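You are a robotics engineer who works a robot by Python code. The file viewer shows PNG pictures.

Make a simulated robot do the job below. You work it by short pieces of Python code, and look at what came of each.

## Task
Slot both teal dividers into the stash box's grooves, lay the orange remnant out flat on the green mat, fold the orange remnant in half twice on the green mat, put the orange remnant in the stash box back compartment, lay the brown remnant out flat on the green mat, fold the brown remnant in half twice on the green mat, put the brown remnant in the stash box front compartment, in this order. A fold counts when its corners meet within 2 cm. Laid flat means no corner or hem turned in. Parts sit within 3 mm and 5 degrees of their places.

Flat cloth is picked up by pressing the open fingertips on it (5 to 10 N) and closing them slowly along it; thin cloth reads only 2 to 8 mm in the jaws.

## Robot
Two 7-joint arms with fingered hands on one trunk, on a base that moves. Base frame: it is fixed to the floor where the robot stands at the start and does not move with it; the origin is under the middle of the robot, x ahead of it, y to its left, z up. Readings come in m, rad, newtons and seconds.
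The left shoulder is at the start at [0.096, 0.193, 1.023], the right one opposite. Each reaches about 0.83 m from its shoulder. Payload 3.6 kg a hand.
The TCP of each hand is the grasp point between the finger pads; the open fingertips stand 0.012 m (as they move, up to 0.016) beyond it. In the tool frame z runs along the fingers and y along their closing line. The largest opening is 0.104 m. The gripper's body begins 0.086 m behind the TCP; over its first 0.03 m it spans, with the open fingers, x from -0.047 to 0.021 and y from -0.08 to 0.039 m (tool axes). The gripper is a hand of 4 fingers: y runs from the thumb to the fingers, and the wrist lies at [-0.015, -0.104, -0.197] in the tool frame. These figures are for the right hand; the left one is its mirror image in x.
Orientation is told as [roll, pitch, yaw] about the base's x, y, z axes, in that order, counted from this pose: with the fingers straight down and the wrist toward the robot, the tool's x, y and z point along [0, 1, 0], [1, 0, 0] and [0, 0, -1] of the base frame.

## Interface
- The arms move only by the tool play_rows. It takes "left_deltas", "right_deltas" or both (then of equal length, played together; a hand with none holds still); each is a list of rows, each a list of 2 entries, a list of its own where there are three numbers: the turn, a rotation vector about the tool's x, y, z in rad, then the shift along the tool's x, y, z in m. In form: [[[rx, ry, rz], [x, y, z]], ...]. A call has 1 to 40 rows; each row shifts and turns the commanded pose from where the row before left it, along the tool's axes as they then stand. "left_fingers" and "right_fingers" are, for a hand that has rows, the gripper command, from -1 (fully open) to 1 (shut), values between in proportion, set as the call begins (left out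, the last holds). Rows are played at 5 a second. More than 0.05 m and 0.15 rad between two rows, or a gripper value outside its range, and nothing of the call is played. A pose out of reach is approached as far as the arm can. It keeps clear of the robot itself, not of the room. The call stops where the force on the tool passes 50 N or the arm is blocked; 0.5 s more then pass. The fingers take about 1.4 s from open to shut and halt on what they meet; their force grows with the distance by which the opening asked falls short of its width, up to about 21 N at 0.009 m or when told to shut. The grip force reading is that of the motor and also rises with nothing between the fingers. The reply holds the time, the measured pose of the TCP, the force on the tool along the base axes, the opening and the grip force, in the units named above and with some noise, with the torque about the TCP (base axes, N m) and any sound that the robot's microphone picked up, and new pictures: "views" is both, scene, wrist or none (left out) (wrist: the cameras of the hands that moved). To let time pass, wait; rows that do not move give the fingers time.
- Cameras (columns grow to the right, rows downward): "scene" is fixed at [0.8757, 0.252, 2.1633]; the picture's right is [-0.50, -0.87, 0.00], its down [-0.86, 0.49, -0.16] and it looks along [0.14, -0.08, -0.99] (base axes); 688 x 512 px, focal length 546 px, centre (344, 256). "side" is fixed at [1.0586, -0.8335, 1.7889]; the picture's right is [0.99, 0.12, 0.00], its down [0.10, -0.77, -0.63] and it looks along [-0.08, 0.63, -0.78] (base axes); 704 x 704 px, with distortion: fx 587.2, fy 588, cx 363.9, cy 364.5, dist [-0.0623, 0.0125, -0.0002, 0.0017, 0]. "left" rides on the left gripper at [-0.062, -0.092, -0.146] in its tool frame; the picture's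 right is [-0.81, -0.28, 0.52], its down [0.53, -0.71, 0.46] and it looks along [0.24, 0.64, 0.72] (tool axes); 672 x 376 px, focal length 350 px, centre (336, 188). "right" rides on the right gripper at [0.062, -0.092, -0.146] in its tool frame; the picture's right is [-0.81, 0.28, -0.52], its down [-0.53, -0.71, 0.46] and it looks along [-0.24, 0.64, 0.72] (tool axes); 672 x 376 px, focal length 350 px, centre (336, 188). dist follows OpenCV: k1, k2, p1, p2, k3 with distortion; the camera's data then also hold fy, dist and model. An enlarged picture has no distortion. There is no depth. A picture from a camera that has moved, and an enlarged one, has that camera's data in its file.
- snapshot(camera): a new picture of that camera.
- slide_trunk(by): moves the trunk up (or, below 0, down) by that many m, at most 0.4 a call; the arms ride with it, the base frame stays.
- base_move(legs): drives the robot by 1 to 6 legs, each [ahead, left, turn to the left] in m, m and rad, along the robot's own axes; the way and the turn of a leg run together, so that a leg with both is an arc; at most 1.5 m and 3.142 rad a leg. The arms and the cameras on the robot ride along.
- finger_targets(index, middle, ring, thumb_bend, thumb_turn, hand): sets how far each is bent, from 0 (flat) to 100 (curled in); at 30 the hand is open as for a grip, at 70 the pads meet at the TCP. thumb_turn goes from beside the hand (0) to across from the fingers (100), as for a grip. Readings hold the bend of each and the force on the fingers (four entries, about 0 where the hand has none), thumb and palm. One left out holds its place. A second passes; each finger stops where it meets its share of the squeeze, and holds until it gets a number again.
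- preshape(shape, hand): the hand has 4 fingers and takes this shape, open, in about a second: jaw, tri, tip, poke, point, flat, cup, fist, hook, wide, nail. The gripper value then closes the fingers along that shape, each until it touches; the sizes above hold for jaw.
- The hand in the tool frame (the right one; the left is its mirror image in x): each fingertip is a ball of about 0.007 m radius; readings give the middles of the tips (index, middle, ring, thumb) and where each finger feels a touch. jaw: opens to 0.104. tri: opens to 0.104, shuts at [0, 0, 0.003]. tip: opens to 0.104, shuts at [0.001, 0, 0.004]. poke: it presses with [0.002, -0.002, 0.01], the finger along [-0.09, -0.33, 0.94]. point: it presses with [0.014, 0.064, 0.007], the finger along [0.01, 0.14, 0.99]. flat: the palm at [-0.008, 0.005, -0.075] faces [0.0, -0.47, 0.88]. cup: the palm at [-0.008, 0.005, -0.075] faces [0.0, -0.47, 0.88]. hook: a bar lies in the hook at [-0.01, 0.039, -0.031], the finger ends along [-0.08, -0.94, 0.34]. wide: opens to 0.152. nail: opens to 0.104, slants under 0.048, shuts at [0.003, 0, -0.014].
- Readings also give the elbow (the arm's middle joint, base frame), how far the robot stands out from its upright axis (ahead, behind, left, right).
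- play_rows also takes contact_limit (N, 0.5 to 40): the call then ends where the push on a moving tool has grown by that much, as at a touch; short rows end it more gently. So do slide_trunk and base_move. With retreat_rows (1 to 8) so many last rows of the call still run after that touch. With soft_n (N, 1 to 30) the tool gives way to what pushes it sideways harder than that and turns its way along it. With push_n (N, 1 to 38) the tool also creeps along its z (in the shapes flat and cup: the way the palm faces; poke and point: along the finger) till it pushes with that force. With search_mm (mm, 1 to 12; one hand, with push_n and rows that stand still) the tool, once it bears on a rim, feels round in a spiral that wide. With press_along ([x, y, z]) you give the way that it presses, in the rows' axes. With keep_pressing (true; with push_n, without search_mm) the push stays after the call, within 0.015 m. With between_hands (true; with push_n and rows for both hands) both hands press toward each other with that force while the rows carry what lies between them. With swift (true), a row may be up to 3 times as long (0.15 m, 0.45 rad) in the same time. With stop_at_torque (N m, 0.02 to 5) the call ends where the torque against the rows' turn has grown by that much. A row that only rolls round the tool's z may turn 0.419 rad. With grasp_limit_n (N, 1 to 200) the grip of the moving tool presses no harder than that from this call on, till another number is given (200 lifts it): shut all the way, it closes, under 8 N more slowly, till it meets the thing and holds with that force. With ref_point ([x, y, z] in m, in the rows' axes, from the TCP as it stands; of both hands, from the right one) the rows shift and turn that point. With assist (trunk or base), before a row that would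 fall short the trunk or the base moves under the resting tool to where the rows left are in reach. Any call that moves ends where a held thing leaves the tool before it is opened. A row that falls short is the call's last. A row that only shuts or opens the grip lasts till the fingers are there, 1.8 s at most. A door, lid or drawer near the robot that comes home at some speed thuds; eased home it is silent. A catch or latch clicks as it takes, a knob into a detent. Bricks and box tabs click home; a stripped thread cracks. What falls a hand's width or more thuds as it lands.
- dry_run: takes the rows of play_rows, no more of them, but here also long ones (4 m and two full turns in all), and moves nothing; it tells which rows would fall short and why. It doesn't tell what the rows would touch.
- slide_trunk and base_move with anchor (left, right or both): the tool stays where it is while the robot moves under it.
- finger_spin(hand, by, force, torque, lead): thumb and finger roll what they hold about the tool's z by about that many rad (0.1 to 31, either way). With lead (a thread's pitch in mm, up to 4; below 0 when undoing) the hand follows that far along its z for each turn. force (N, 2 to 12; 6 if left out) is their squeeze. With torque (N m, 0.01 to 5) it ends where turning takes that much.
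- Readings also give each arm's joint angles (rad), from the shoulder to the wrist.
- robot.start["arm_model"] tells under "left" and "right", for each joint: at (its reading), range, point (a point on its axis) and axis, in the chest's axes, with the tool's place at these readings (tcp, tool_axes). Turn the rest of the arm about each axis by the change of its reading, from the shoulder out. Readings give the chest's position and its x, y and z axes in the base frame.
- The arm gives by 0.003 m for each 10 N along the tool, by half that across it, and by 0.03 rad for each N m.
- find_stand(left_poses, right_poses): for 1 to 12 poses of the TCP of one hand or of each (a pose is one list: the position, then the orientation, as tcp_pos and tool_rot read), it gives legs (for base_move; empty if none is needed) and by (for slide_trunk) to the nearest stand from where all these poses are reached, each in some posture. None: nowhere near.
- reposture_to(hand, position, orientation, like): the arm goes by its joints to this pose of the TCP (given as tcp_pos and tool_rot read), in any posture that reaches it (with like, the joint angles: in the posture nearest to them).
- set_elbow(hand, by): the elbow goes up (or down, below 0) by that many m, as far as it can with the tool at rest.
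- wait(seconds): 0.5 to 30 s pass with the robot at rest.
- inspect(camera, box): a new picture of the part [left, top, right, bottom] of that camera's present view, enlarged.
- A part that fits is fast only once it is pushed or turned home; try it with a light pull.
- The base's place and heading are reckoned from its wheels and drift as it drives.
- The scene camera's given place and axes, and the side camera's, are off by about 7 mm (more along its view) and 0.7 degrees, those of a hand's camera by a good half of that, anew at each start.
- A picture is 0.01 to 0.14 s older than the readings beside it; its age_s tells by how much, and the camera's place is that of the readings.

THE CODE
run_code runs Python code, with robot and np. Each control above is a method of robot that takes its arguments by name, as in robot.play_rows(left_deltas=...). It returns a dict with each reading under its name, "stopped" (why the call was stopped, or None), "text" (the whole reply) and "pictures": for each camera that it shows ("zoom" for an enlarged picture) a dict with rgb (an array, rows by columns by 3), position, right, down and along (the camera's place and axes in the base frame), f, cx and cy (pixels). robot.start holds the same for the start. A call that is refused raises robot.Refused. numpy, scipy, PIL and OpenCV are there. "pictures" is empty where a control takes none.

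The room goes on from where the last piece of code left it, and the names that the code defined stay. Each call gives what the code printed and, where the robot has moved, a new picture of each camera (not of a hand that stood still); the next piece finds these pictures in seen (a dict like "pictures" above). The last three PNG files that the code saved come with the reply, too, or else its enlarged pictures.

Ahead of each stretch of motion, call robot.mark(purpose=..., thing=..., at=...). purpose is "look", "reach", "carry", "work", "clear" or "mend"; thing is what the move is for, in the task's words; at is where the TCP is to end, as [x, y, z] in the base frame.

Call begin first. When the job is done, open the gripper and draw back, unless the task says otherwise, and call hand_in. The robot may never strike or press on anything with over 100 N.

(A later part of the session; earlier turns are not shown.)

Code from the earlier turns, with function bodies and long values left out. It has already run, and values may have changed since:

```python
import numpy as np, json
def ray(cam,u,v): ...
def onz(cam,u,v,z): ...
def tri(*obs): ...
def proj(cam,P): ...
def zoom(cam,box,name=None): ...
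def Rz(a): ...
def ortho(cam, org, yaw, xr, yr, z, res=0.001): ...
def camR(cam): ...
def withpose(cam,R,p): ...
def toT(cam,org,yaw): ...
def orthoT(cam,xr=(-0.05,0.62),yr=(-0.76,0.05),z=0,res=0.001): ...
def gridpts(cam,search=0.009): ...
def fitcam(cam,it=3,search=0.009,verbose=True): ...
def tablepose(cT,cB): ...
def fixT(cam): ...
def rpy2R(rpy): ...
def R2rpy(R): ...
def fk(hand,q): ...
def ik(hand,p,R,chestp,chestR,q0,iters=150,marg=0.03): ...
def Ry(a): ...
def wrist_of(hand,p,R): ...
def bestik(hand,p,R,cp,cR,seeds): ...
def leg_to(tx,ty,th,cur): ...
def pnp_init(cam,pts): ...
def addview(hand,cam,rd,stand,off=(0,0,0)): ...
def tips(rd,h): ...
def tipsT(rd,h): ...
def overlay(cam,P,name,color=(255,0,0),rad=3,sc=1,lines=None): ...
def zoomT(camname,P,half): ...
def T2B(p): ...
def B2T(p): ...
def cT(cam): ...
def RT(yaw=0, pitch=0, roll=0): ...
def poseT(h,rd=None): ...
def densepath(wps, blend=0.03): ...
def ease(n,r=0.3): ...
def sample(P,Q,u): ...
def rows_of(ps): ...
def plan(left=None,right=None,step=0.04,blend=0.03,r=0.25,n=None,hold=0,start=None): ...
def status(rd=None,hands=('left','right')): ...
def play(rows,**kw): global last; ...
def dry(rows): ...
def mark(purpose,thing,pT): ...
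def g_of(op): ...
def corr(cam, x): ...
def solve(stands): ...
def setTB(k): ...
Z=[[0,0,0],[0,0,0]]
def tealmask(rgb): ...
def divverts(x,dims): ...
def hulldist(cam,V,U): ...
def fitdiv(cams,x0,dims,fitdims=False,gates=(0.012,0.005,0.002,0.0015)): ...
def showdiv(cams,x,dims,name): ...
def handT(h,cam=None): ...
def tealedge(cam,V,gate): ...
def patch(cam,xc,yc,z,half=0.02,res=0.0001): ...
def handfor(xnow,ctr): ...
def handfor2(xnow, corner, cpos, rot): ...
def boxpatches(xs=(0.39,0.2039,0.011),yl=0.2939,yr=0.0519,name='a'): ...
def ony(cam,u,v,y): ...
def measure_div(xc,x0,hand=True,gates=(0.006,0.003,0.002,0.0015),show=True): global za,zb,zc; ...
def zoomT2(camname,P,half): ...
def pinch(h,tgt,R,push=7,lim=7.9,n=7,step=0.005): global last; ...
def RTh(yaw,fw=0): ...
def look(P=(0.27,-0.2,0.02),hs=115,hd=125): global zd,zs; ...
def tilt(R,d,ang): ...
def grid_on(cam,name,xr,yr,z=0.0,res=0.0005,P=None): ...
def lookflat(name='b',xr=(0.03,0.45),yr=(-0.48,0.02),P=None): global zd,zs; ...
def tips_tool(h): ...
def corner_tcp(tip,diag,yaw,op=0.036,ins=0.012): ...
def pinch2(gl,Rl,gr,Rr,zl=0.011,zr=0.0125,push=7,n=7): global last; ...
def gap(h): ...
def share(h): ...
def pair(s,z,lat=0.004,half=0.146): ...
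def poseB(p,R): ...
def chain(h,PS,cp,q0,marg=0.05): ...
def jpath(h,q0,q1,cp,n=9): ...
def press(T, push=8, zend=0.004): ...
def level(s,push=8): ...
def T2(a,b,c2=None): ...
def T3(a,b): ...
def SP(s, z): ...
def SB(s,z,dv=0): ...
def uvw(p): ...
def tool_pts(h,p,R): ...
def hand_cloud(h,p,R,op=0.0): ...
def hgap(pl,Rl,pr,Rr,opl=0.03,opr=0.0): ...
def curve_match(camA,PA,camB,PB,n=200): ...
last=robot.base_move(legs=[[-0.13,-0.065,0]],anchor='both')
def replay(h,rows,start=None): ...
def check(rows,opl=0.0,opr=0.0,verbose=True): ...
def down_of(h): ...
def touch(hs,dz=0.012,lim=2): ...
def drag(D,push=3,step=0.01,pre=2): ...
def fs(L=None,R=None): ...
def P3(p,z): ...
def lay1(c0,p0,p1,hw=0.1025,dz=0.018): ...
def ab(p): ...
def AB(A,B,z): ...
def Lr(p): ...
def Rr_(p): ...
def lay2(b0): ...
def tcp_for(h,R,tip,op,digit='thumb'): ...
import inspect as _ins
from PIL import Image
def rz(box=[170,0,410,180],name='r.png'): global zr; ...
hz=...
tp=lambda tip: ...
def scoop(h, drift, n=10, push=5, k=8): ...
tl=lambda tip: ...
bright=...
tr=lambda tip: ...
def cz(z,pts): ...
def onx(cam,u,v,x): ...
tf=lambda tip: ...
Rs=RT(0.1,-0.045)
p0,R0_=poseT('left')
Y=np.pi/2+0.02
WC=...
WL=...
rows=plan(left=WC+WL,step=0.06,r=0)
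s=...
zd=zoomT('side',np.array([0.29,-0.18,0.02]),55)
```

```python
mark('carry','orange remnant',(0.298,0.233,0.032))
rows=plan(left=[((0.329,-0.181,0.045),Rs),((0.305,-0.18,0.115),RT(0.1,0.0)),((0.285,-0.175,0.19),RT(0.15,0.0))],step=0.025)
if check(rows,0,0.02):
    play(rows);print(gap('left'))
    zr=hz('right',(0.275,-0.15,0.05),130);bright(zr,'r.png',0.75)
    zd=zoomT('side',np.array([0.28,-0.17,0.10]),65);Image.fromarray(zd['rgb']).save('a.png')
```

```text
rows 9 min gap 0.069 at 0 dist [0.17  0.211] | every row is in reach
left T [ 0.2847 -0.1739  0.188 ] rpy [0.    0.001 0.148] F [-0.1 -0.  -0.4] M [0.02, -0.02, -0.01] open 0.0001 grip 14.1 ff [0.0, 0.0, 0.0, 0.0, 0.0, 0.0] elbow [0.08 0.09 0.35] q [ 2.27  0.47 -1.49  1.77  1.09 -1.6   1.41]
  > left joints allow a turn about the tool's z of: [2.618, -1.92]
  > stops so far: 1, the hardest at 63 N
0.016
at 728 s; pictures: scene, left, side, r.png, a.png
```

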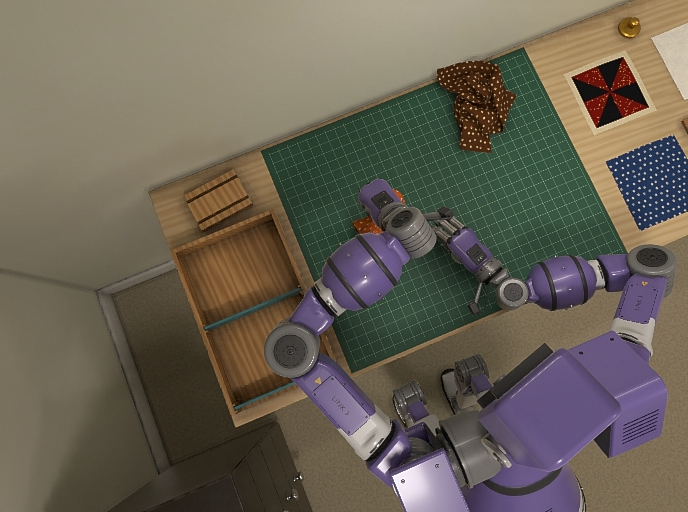

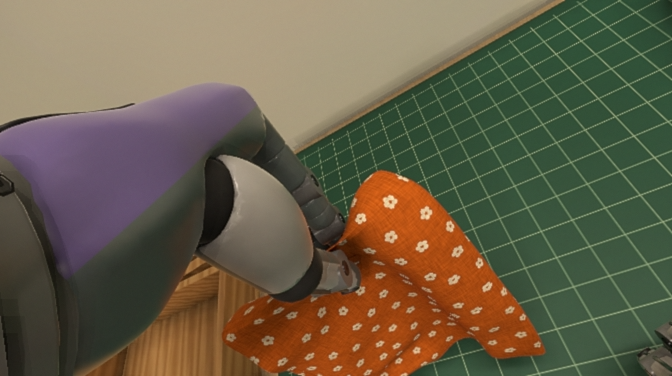

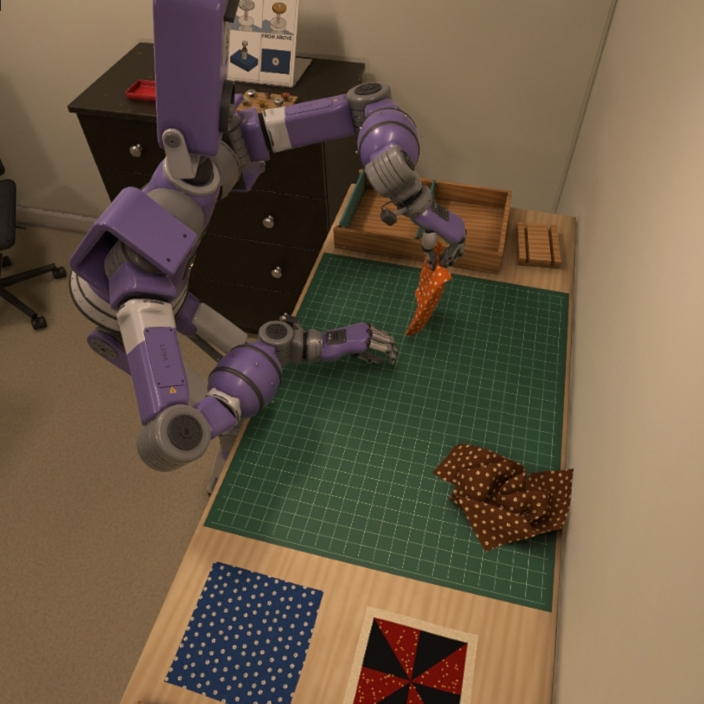

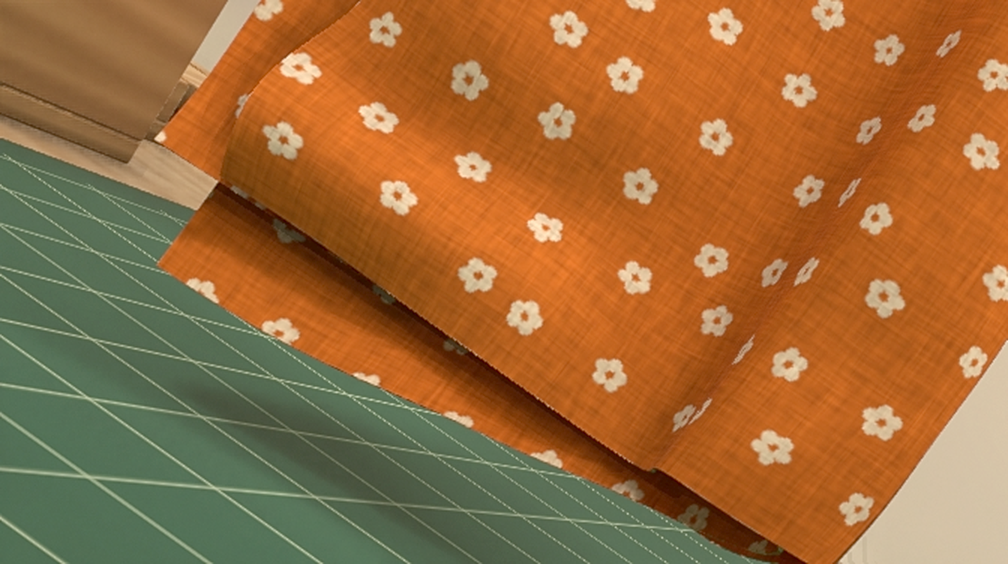

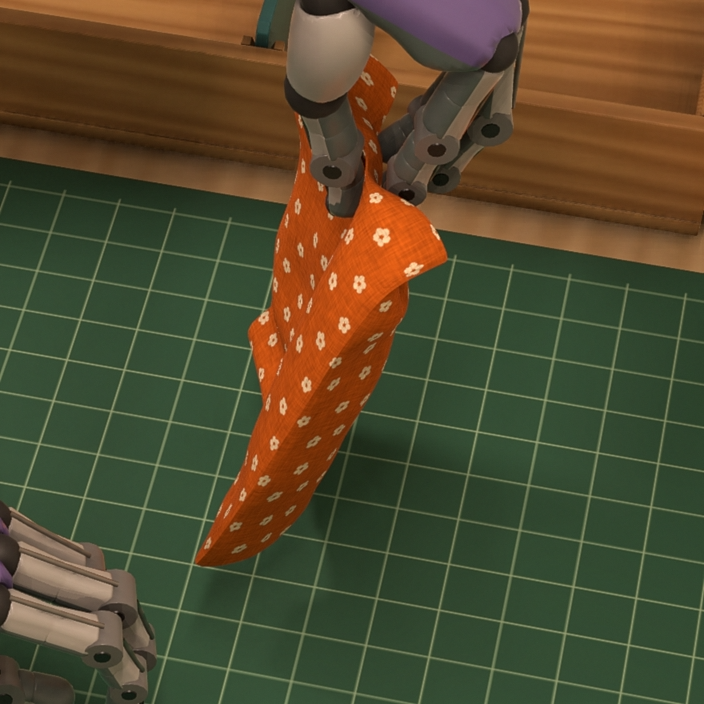

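```python
WC=[((0.29,-0.13,0.232),RT(0.5,0.0)),((0.298,0.0,0.24),RT(1.2,0.0)),((0.298,0.09,0.236),RT(Y,0.0)),((0.298,0.103,0.205),RT(Y,0.0)),((0.298,0.092,0.178),RT(Y,-0.03))]
rows=plan(left=WC,step=0.035,blend=0.02)
if check(rows,0,0.02):
    play(rows);print(gap('left'))
    zl=handT('left');Image.fromarray(zl['rgb']).resize((1008,564)).save('l.png')
    zd=zoomT('side',np.array([0.29,0.10,0.08]),60);Image.fromarray(zd['rgb']).save('a.png')
    zs=zoomT('scene',np.array([0.29,0.12,0.05]),65);Image.fromarray(zs['rgb']).save('b.png')
```

```text
rows 20 min gap 0.144 at 0 dist [0.215 0.445] | every row is in reach
left T [0.2974 0.0913 0.1761] rpy [-0.002  0.024  1.596] F [ 0.7  0.6 -0.4] M [-0.01, 0.0, -0.03] open 0.0001 grip 14.3 ff [0.0, 0.0, 0.0, 0.0, 0.0, 0.1] elbow [0.04 0.14 0.4 ] q [ 2.53  0.64 -2.01  1.39  1.44 -1.84  2.21]
  > left joints allow a turn about the tool's z of: [3.491, -0.873]
  > stops so far: 1, the hardest at 63 N
0.0169
at 733 s; pictures: scene, left, side, l.png, a.png, b.png
```

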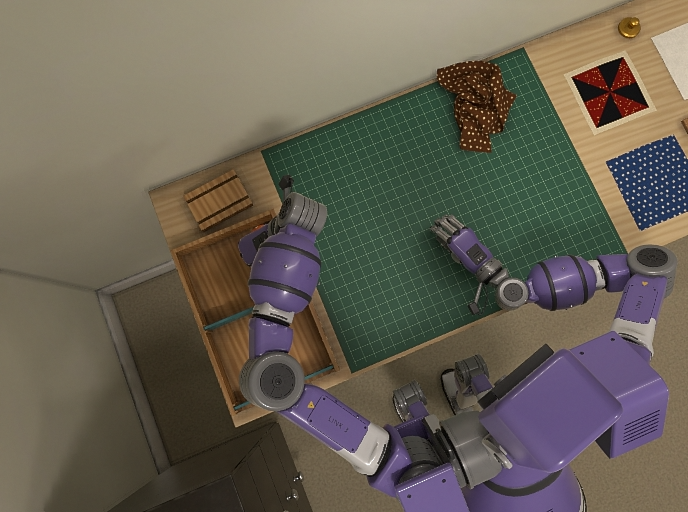

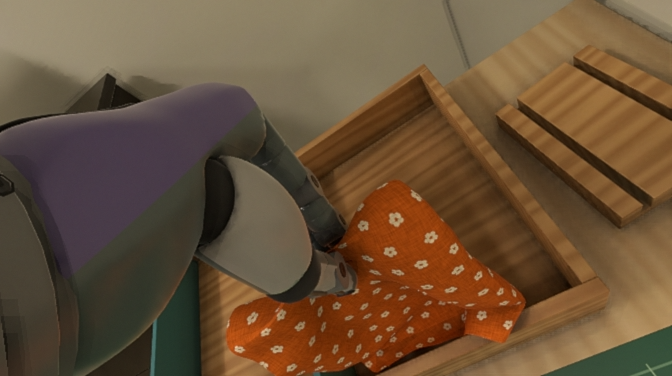

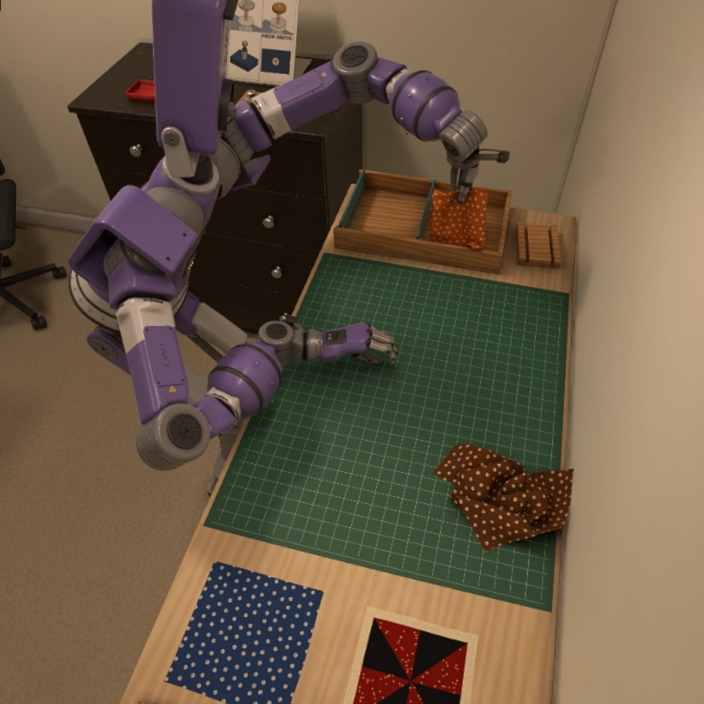

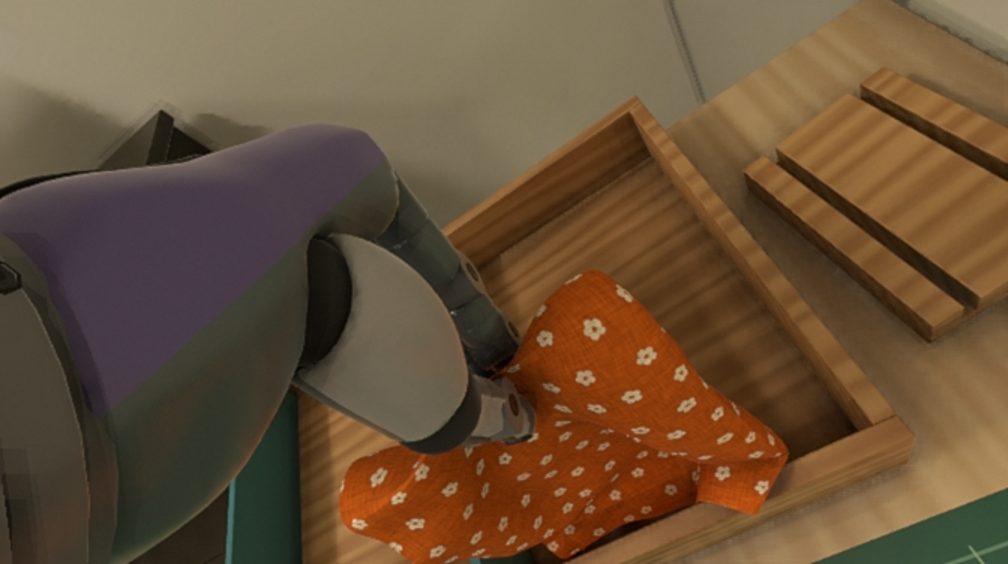

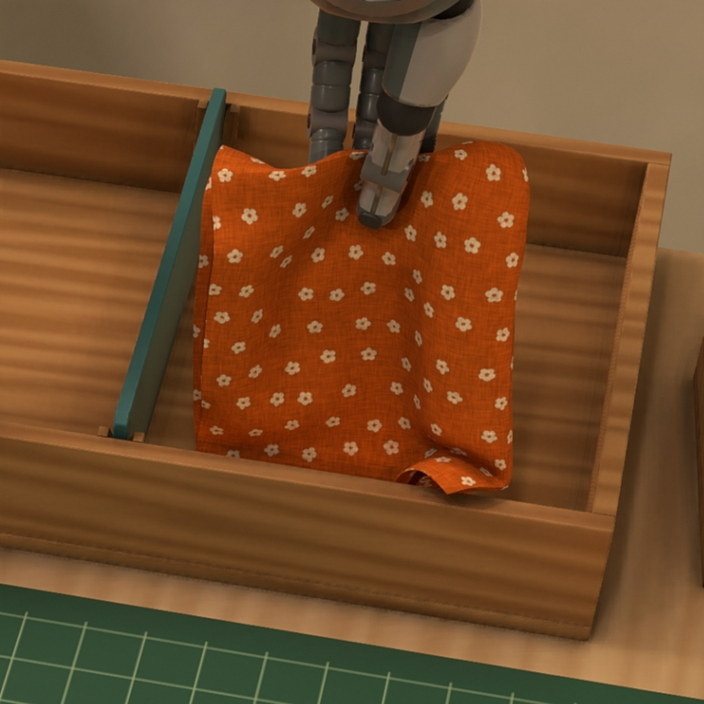

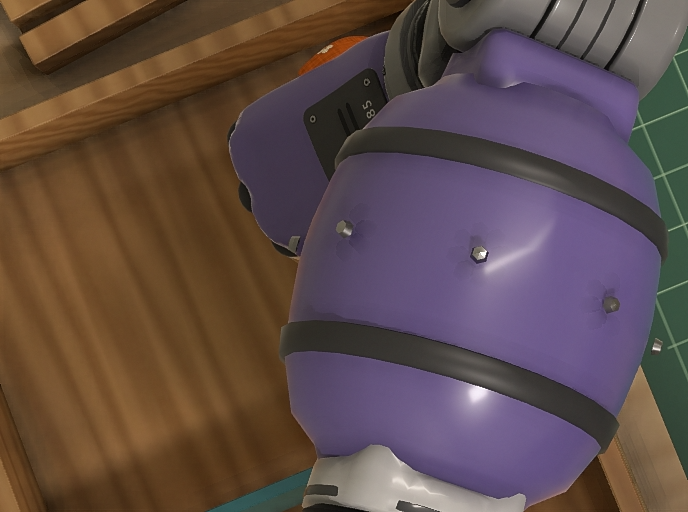

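```python
X=0.304
WL=[((0.301,0.084,0.165),RT(Y,-0.06)),((X,0.135,0.147),RT(Y,-0.12)),((X,0.172,0.122),RT(Y,-0.15)),((X,0.203,0.085),RT(Y,-0.15)),((X,0.223,0.047),RT(Y,-0.12)),((X,0.234,0.032),RT(Y,-0.1))]
Rend=WL[-1][1]
c=hand_cloud('left',np.array(WL[-1][0]),Rend,0.0);m=c[:,2]<0.07;print('max y under rim',c[m,1].max(),'x',c[m,0].min(),c[m,0].max())
rows=plan(left=WL[:3],step=0.018,blend=0.01)
if check(rows,0,0.02):
    play(rows)
    zl=handT('left');Image.fromarray(zl['rgb']).resize((1008,564)).save('l.png')
    zd=zoomT('side',np.array([0.29,0.12,0.06]),60);Image.fromarray(zd['rgb']).save('a.png')
```

```text
max y under rim 0.28311874672416276 x 0.2630326942746675 0.3218451962076169
rows 8 min gap 0.344 at 0 dist [0.42  0.489] | every row is in reach
left T [0.3048 0.1722 0.1235] rpy [-0.002  0.155  1.589] F [-1.1  0.5 -0.6] M [0.02, 0.01, -0.04] open 0.0001 grip 13.8 ff [0.0, 0.0, 0.1, 0.1, 0.1, 0.1] elbow [0.02 0.19 0.36] q [ 2.47  0.81 -2.03  1.29  1.41 -1.65  2.  ]
  > left joints allow a turn about the tool's z of: [2.793, -0.873]
  > stops so far: 1, the hardest at 63 N
at 735 s; pictures: scene, left, side, l.png, a.png
```

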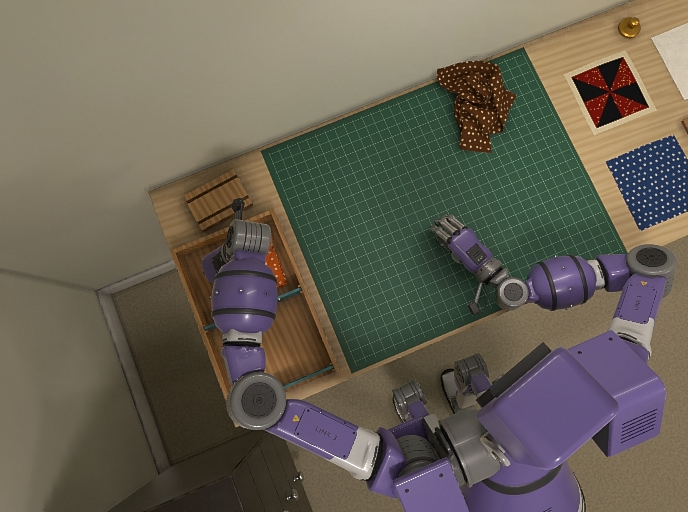

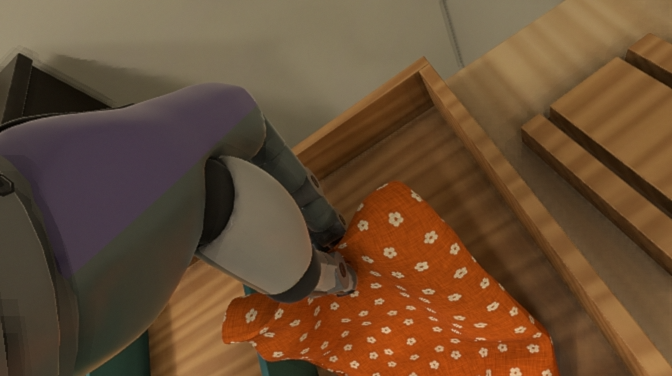

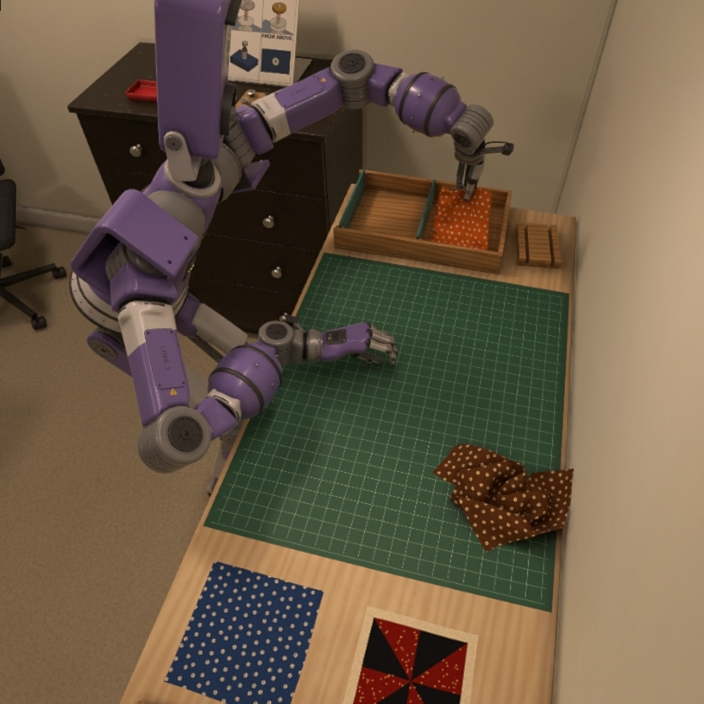

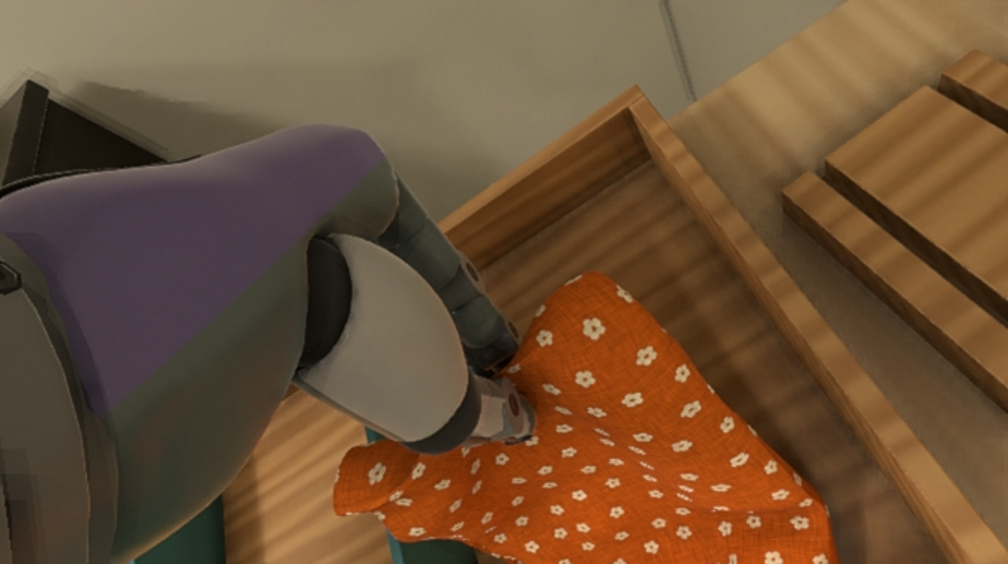

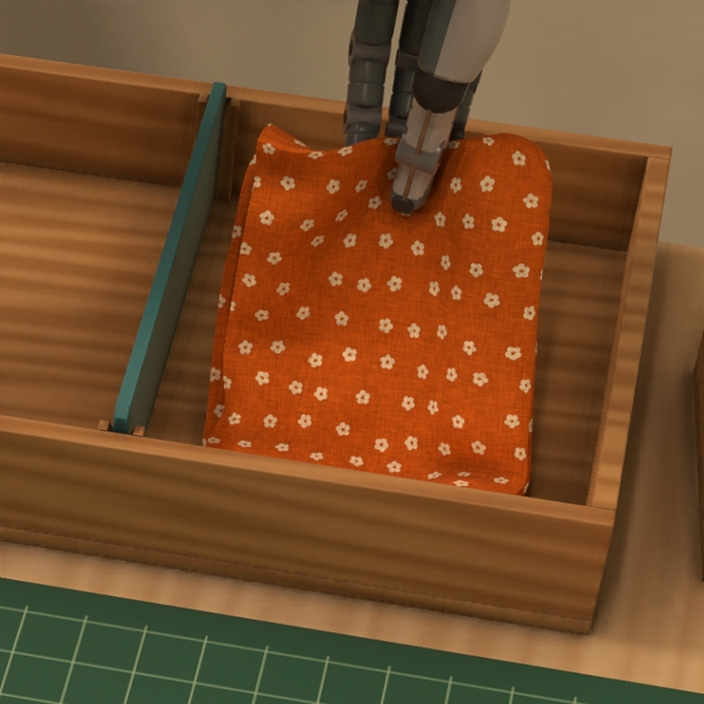

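```python
rows=plan(left=WL[3:5],step=0.018,blend=0.01)
if check(rows,0,0.02):
    play(rows)
    play(plan(left=[WL[5]],step=0.006,r=0),contact_limit=3)
    print(tipsT(last,'left'))
    zl=handT('left');Image.fromarray(zl['rgb']).resize((1008,564)).save('l.png')
    zd=zoomT('side',np.array([0.29,0.17,0.04]),60);Image.fromarray(zd['rgb']).save('a.png')
    zs=zoomT('scene',np.array([0.29,0.14,0.01]),55);Image.fromarray(zs['rgb']).save('b.png')
```

```text
rows 7 min gap 0.419 at 0 dist [0.493 0.533] | every row is in reach
left T [0.302  0.222  0.0471] rpy [-0.001  0.119  1.588] F [ 0.4  0.6 -0.2] M [0.0, 0.03, 0.0] open 0.0001 grip 14.0 ff [0.0, 0.0, 0.0, 0.0, 0.1, 0.0] elbow [0.02 0.2  0.33] q [ 2.32  0.86 -2.05  1.23  1.31 -1.49  1.98]
  > left joints allow a turn about the tool's z of: [2.618, -0.698]
  > stops so far: 1, the hardest at 63 N
left T [0.3064 0.2339 0.0331] rpy [0.001 0.101 1.595] F [-0.2  0.9  2.4] M [0.02, 0.02, -0.03] open 0.0001 grip 14.4 ff [0.0, 0.1, 0.0, 0.0, 0.0, 0.1] elbow [0.02 0.19 0.32] q [ 2.27  0.83 -2.08  1.16  1.31 -1.44  1.97]
  > left joints allow a turn about the tool's z of: [2.443, -0.524]
  > stops so far: 1, the hardest at 63 N
[[0.3101 0.2345 0.0297]
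 [0.2954 0.2365 0.0278]
 [0.2775 0.2336 0.0317]
 [0.3019 0.2187 0.0303]]
at 738 s; pictures: scene, left, side, l.png, a.png, b.png
```

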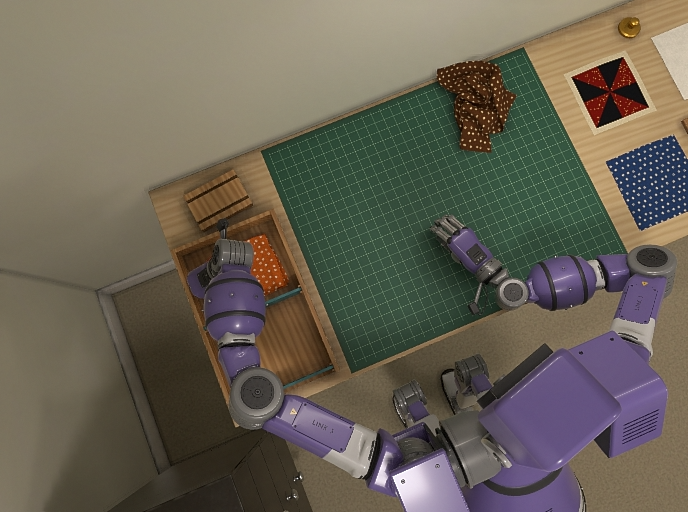

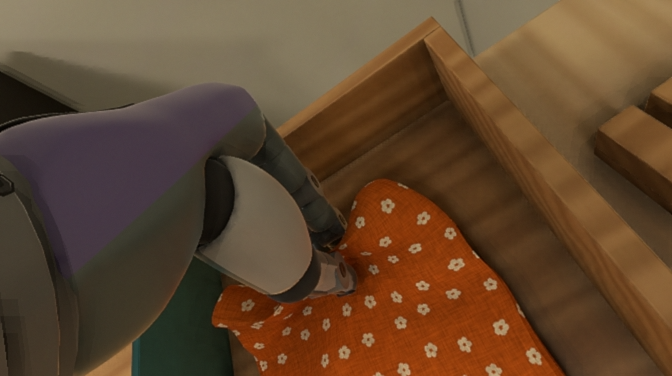

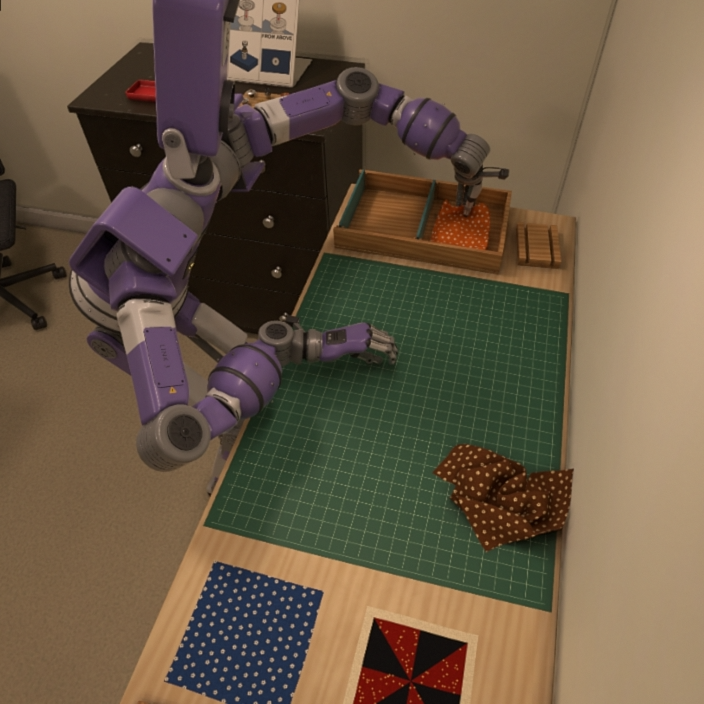

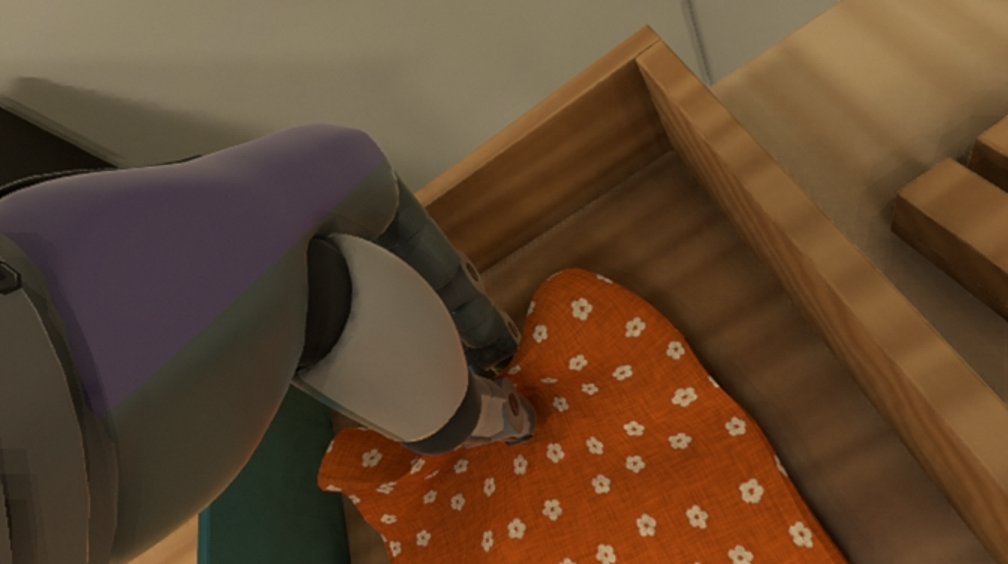

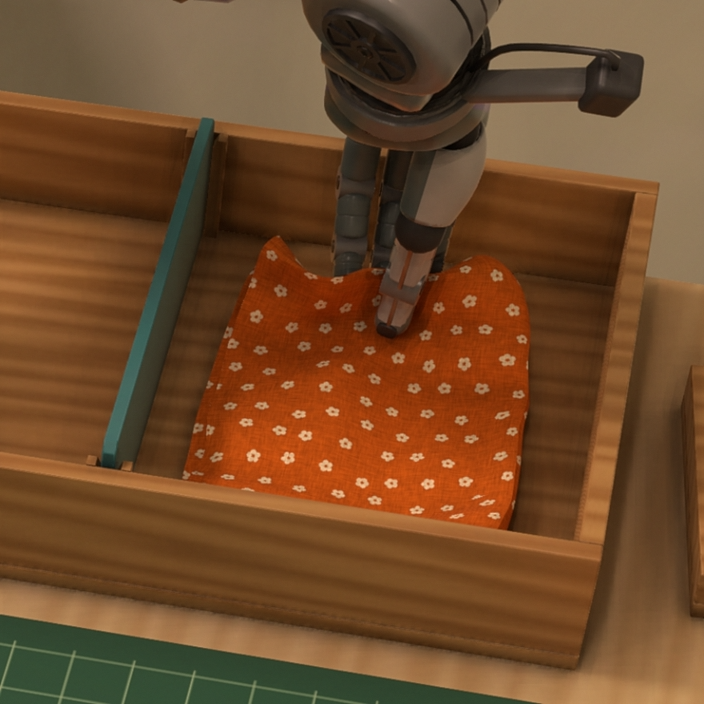

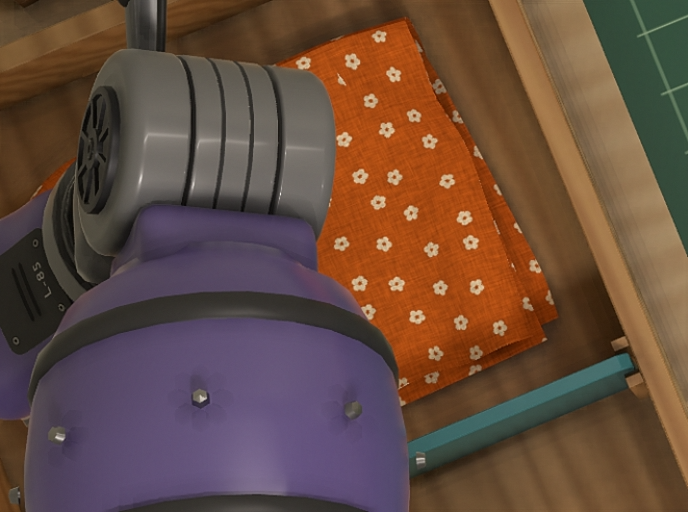

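```python
pa=np.array([0.304,0.235,0.046]);Ra=RT(Y,0.06)
c=hand_cloud('left',pa,Ra,0.028);m=c[:,2]<0.068;print('max y under rim',c[m,1].max())
mark('clear','orange remnant',(0.30,0.24,0.10))
play(plan(left=[(pa,Ra)],n=4),left_fingers=g_of(0.028),contact_limit=4)
print(tipsT(last,'left'))
zl=handT('left');Image.fromarray(zl['rgb']).resize((1008,564)).save('l.png')
zd=zoomT('side',np.array([0.29,0.19,0.04]),50);Image.fromarray(zd['rgb']).save('a.png')
```

```text
max y under rim 0.2706884884930457
left T [0.3052 0.2363 0.0441] rpy [ 0.002 -0.063  1.591] F [ 0.2 -0.1  0.2] M [0.04, 0.01, 0.0] open 0.0287 grip 0.0 ff [0.0, 0.1, 0.0, 0.0, 0.0, 0.1] elbow [0.03 0.18 0.33] q [ 2.3   0.8  -2.13  1.23  1.19 -1.53  2.07]
  > left joints allow a turn about the tool's z of: [2.618, -0.698]
  > stops so far: 1, the hardest at 63 N
[[0.3104 0.2577 0.0416]
 [0.2942 0.2572 0.0407]
 [0.2767 0.2578 0.0448]
 [0.3055 0.2143 0.04  ]]
at 740 s; pictures: scene, left, side, l.png, a.png
```

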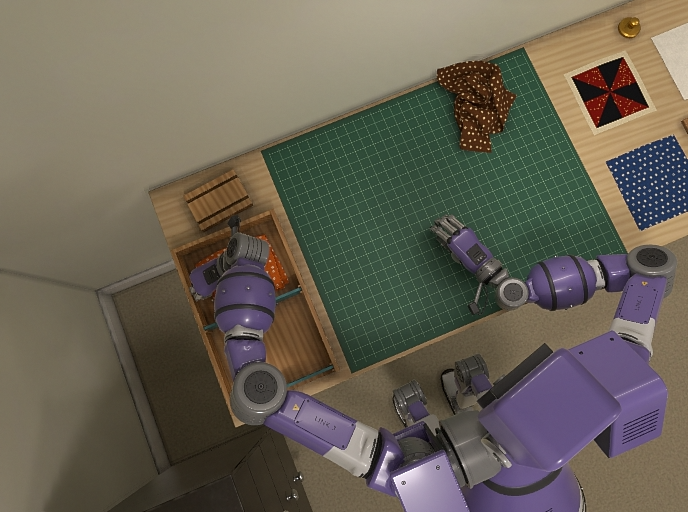

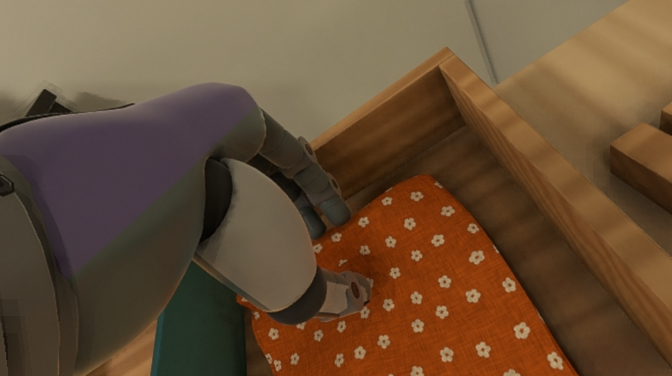

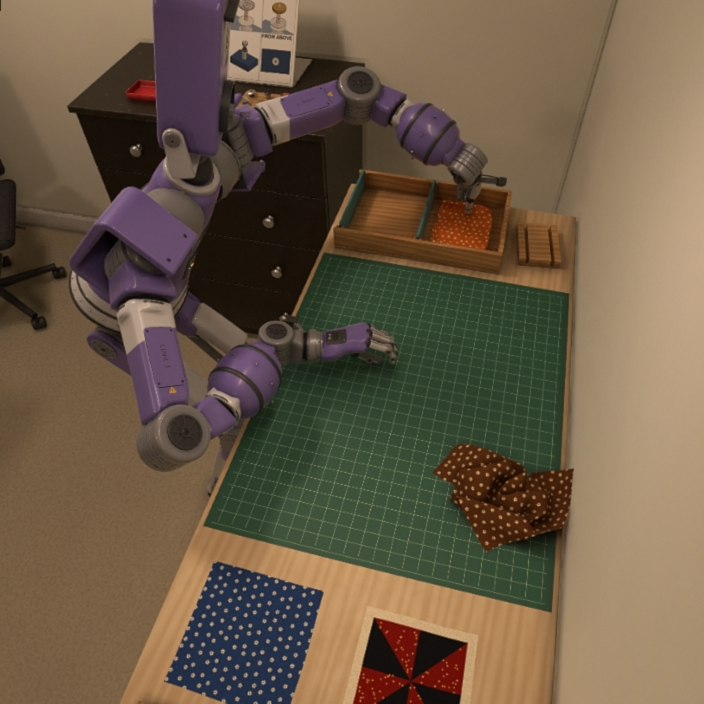

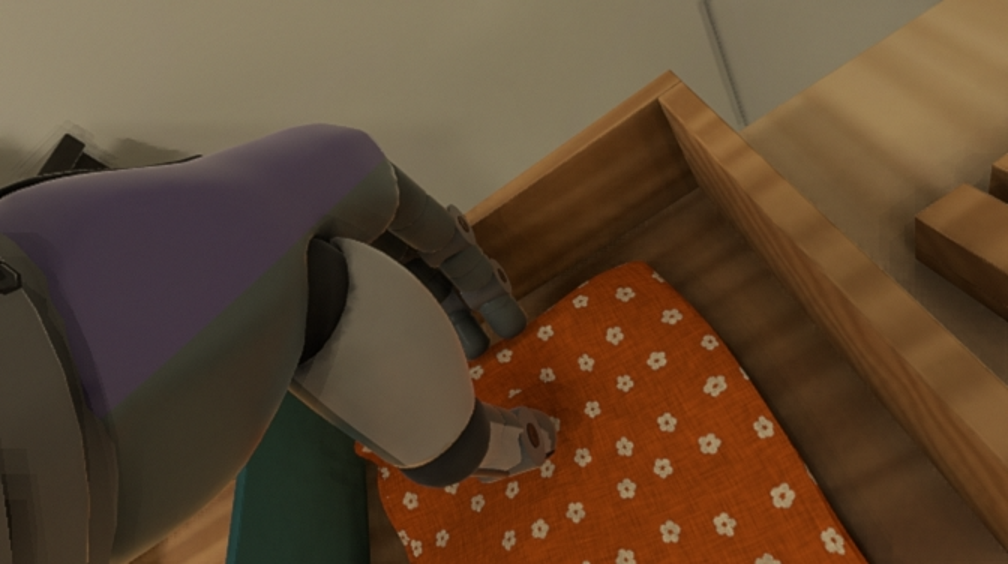

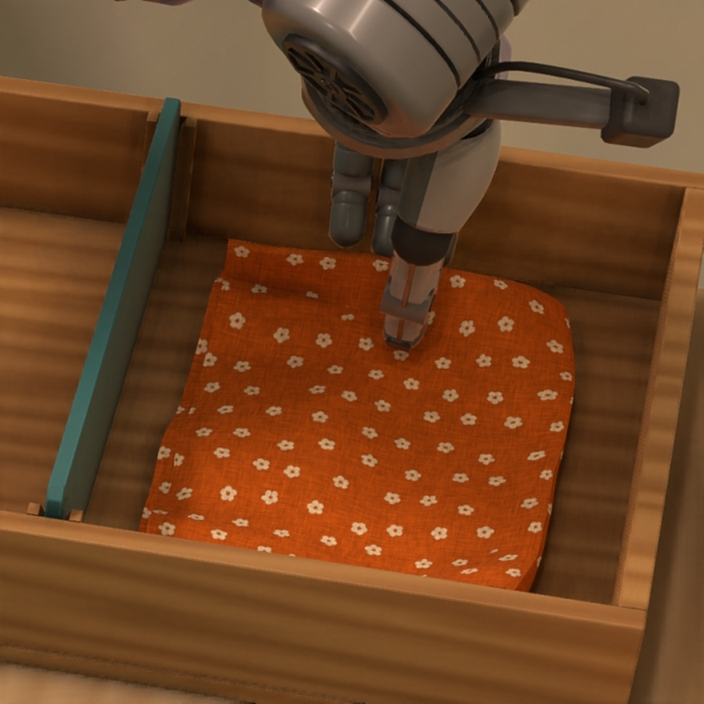

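```python
mark('clear','orange remnant',(0.25,-0.14,0.16))
rows=plan(left=[((0.304,0.232,0.12),RT(Y,0.06)),((0.28,0.06,0.165),RT(0.7,0.1)),((0.25,-0.14,0.16),RT(-0.3,0.2))],step=0.042,blend=0.04)
if check(rows,0.03,0.02):
    play(rows)
    zs=zoomT('scene',np.array([0.30,0.165,0.01]),56);Image.fromarray(zs['rgb']).save('b.png')
    zs2=zoomT('scene',np.array([0.235,0.085,0.01]),20);Image.fromarray(zs2['rgb']).save('c.png')
    zd=zoomT('side',np.array([0.29,0.17,0.04]),50);Image.fromarray(zd['rgb']).save('a.png')
```

```text
rows 21 min gap 0.143 at 20 dist [0.206 0.545] | every row is in reach
left T [ 0.2492 -0.1411  0.1615] rpy [-0.002 -0.199 -0.295] F [ 0.8  0.1 -0.6] M [-0.01, 0.01, 0.01] open 0.0287 grip 0.0 ff [0.0, 0.0, 0.1, 0.0, 0.0, 0.0] elbow [0.02 0.18 0.39] q [ 2.55  0.79 -1.93  2.17  0.96 -1.01  1.33]
  > left joints allow a turn about the tool's z of: [3.665, -2.094]
  > stops so far: 1, the hardest at 63 N
at 744 s; pictures: scene, left, side, b.png, c.png, a.png
```

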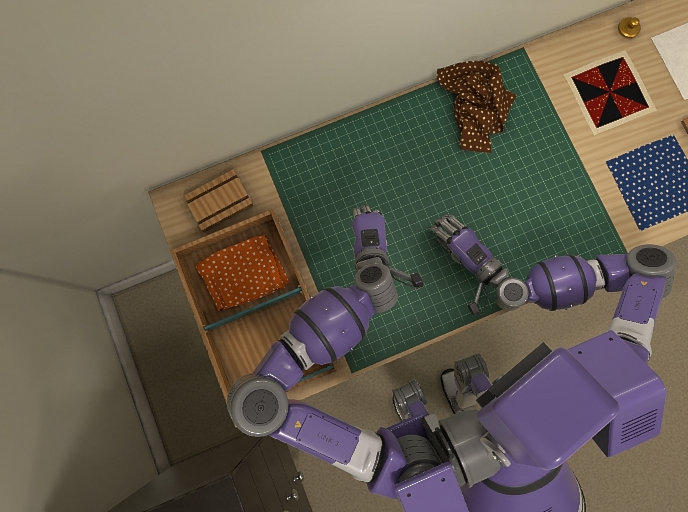

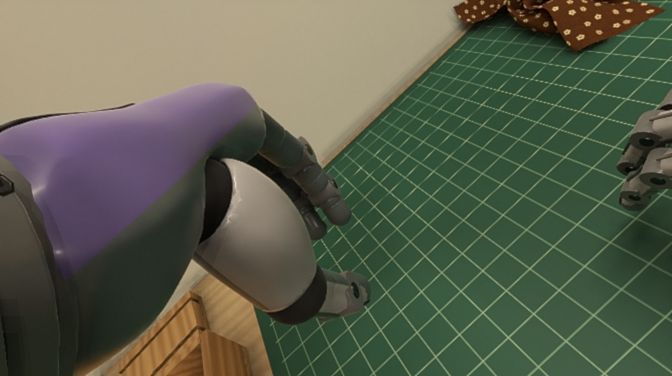

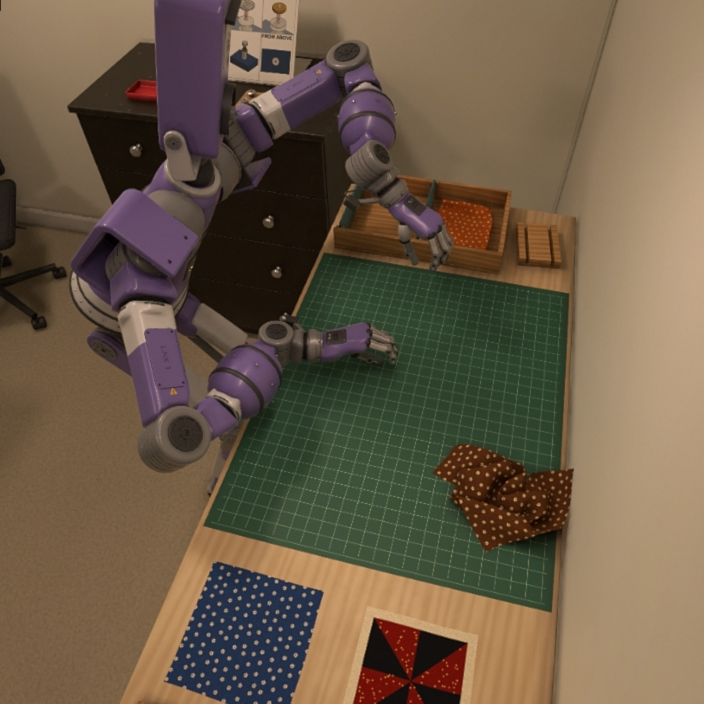

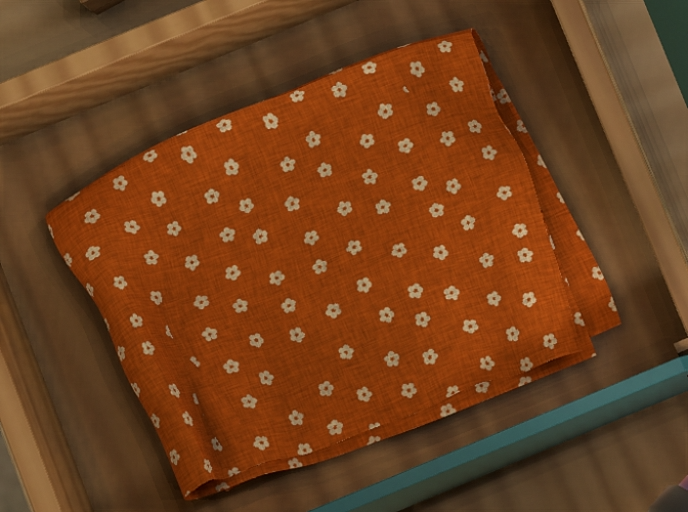

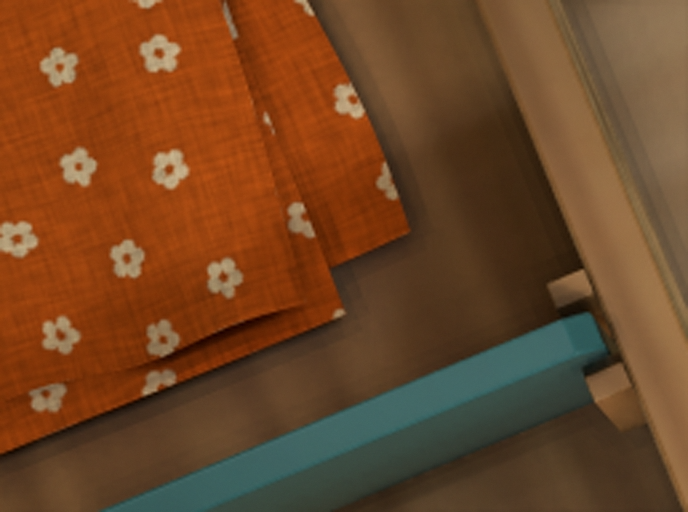

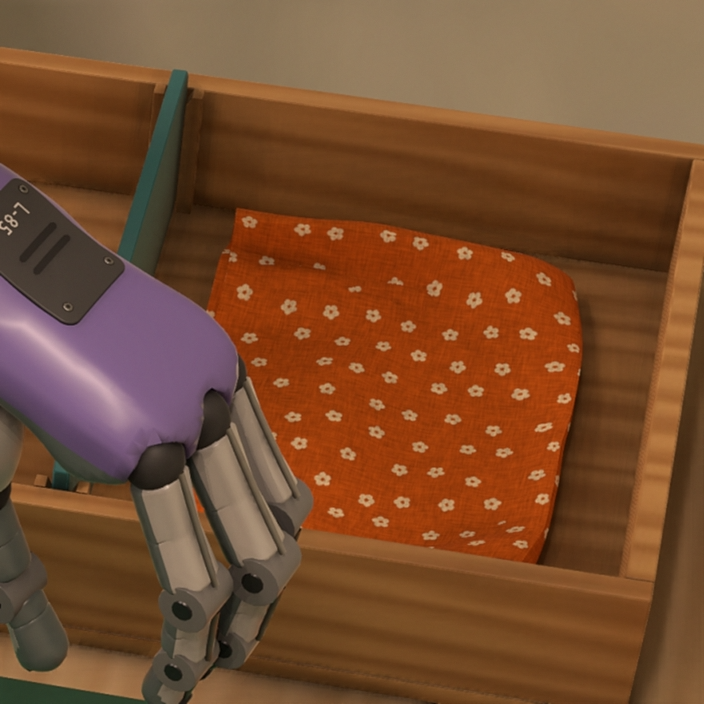

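```python
P={n:onz(zs2,u,v,z) for n,(u,v,z) in dict(OL=(303,305,0.016),IL=(346,315,0.013),IR=(411,233,0.012)).items()}
print(P);import itertools
for a,b in itertools.combinations(P,2): print(a,b,round(np.linalg.norm(P[a]-P[b]),4))
print('fold end',onz(zs,472,29,0.015),'centre',onz(zs,46,217,0.018),'E',onz(zs,186,499,0.015))
zb=zoomT('scene',np.array([0.47,-0.55,0.01]),62);bright2=lambda z,n,g=0.7:Image.fromarray((np.clip((np.array(Image.fromarray(z['rgb']).resize((int(z['rgb'].shape[1]*1.5),int(z['rgb'].shape[0]*1.5)),Image.LANCZOS))/255.)**g*1.1,0,1)*255).astype(np.uint8)).save(n)
bright2(zb,'b.png')
zbd=zoomT('side',np.array([0.47,-0.55,0.01]),82);bright2(zbd,'a.png')
zr=hz('right',(0.47,-0.55,0.01),120);bright(zr,'r.png',0.7)
```

```text
{'OL': array([0.2304, 0.093 , 0.016 ]), 'IL': array([0.2269, 0.0878, 0.013 ]), 'IR': array([0.2348, 0.0742, 0.012 ])}
OL IL 0.007
OL IR 0.0198
IL IR 0.0158
fold end [0.3671 0.0854 0.015 ] centre [0.3605 0.2677 0.018 ] E [0.2359 0.2561 0.015 ]
at 744 s; pictures: b.png, a.png, r.png
```

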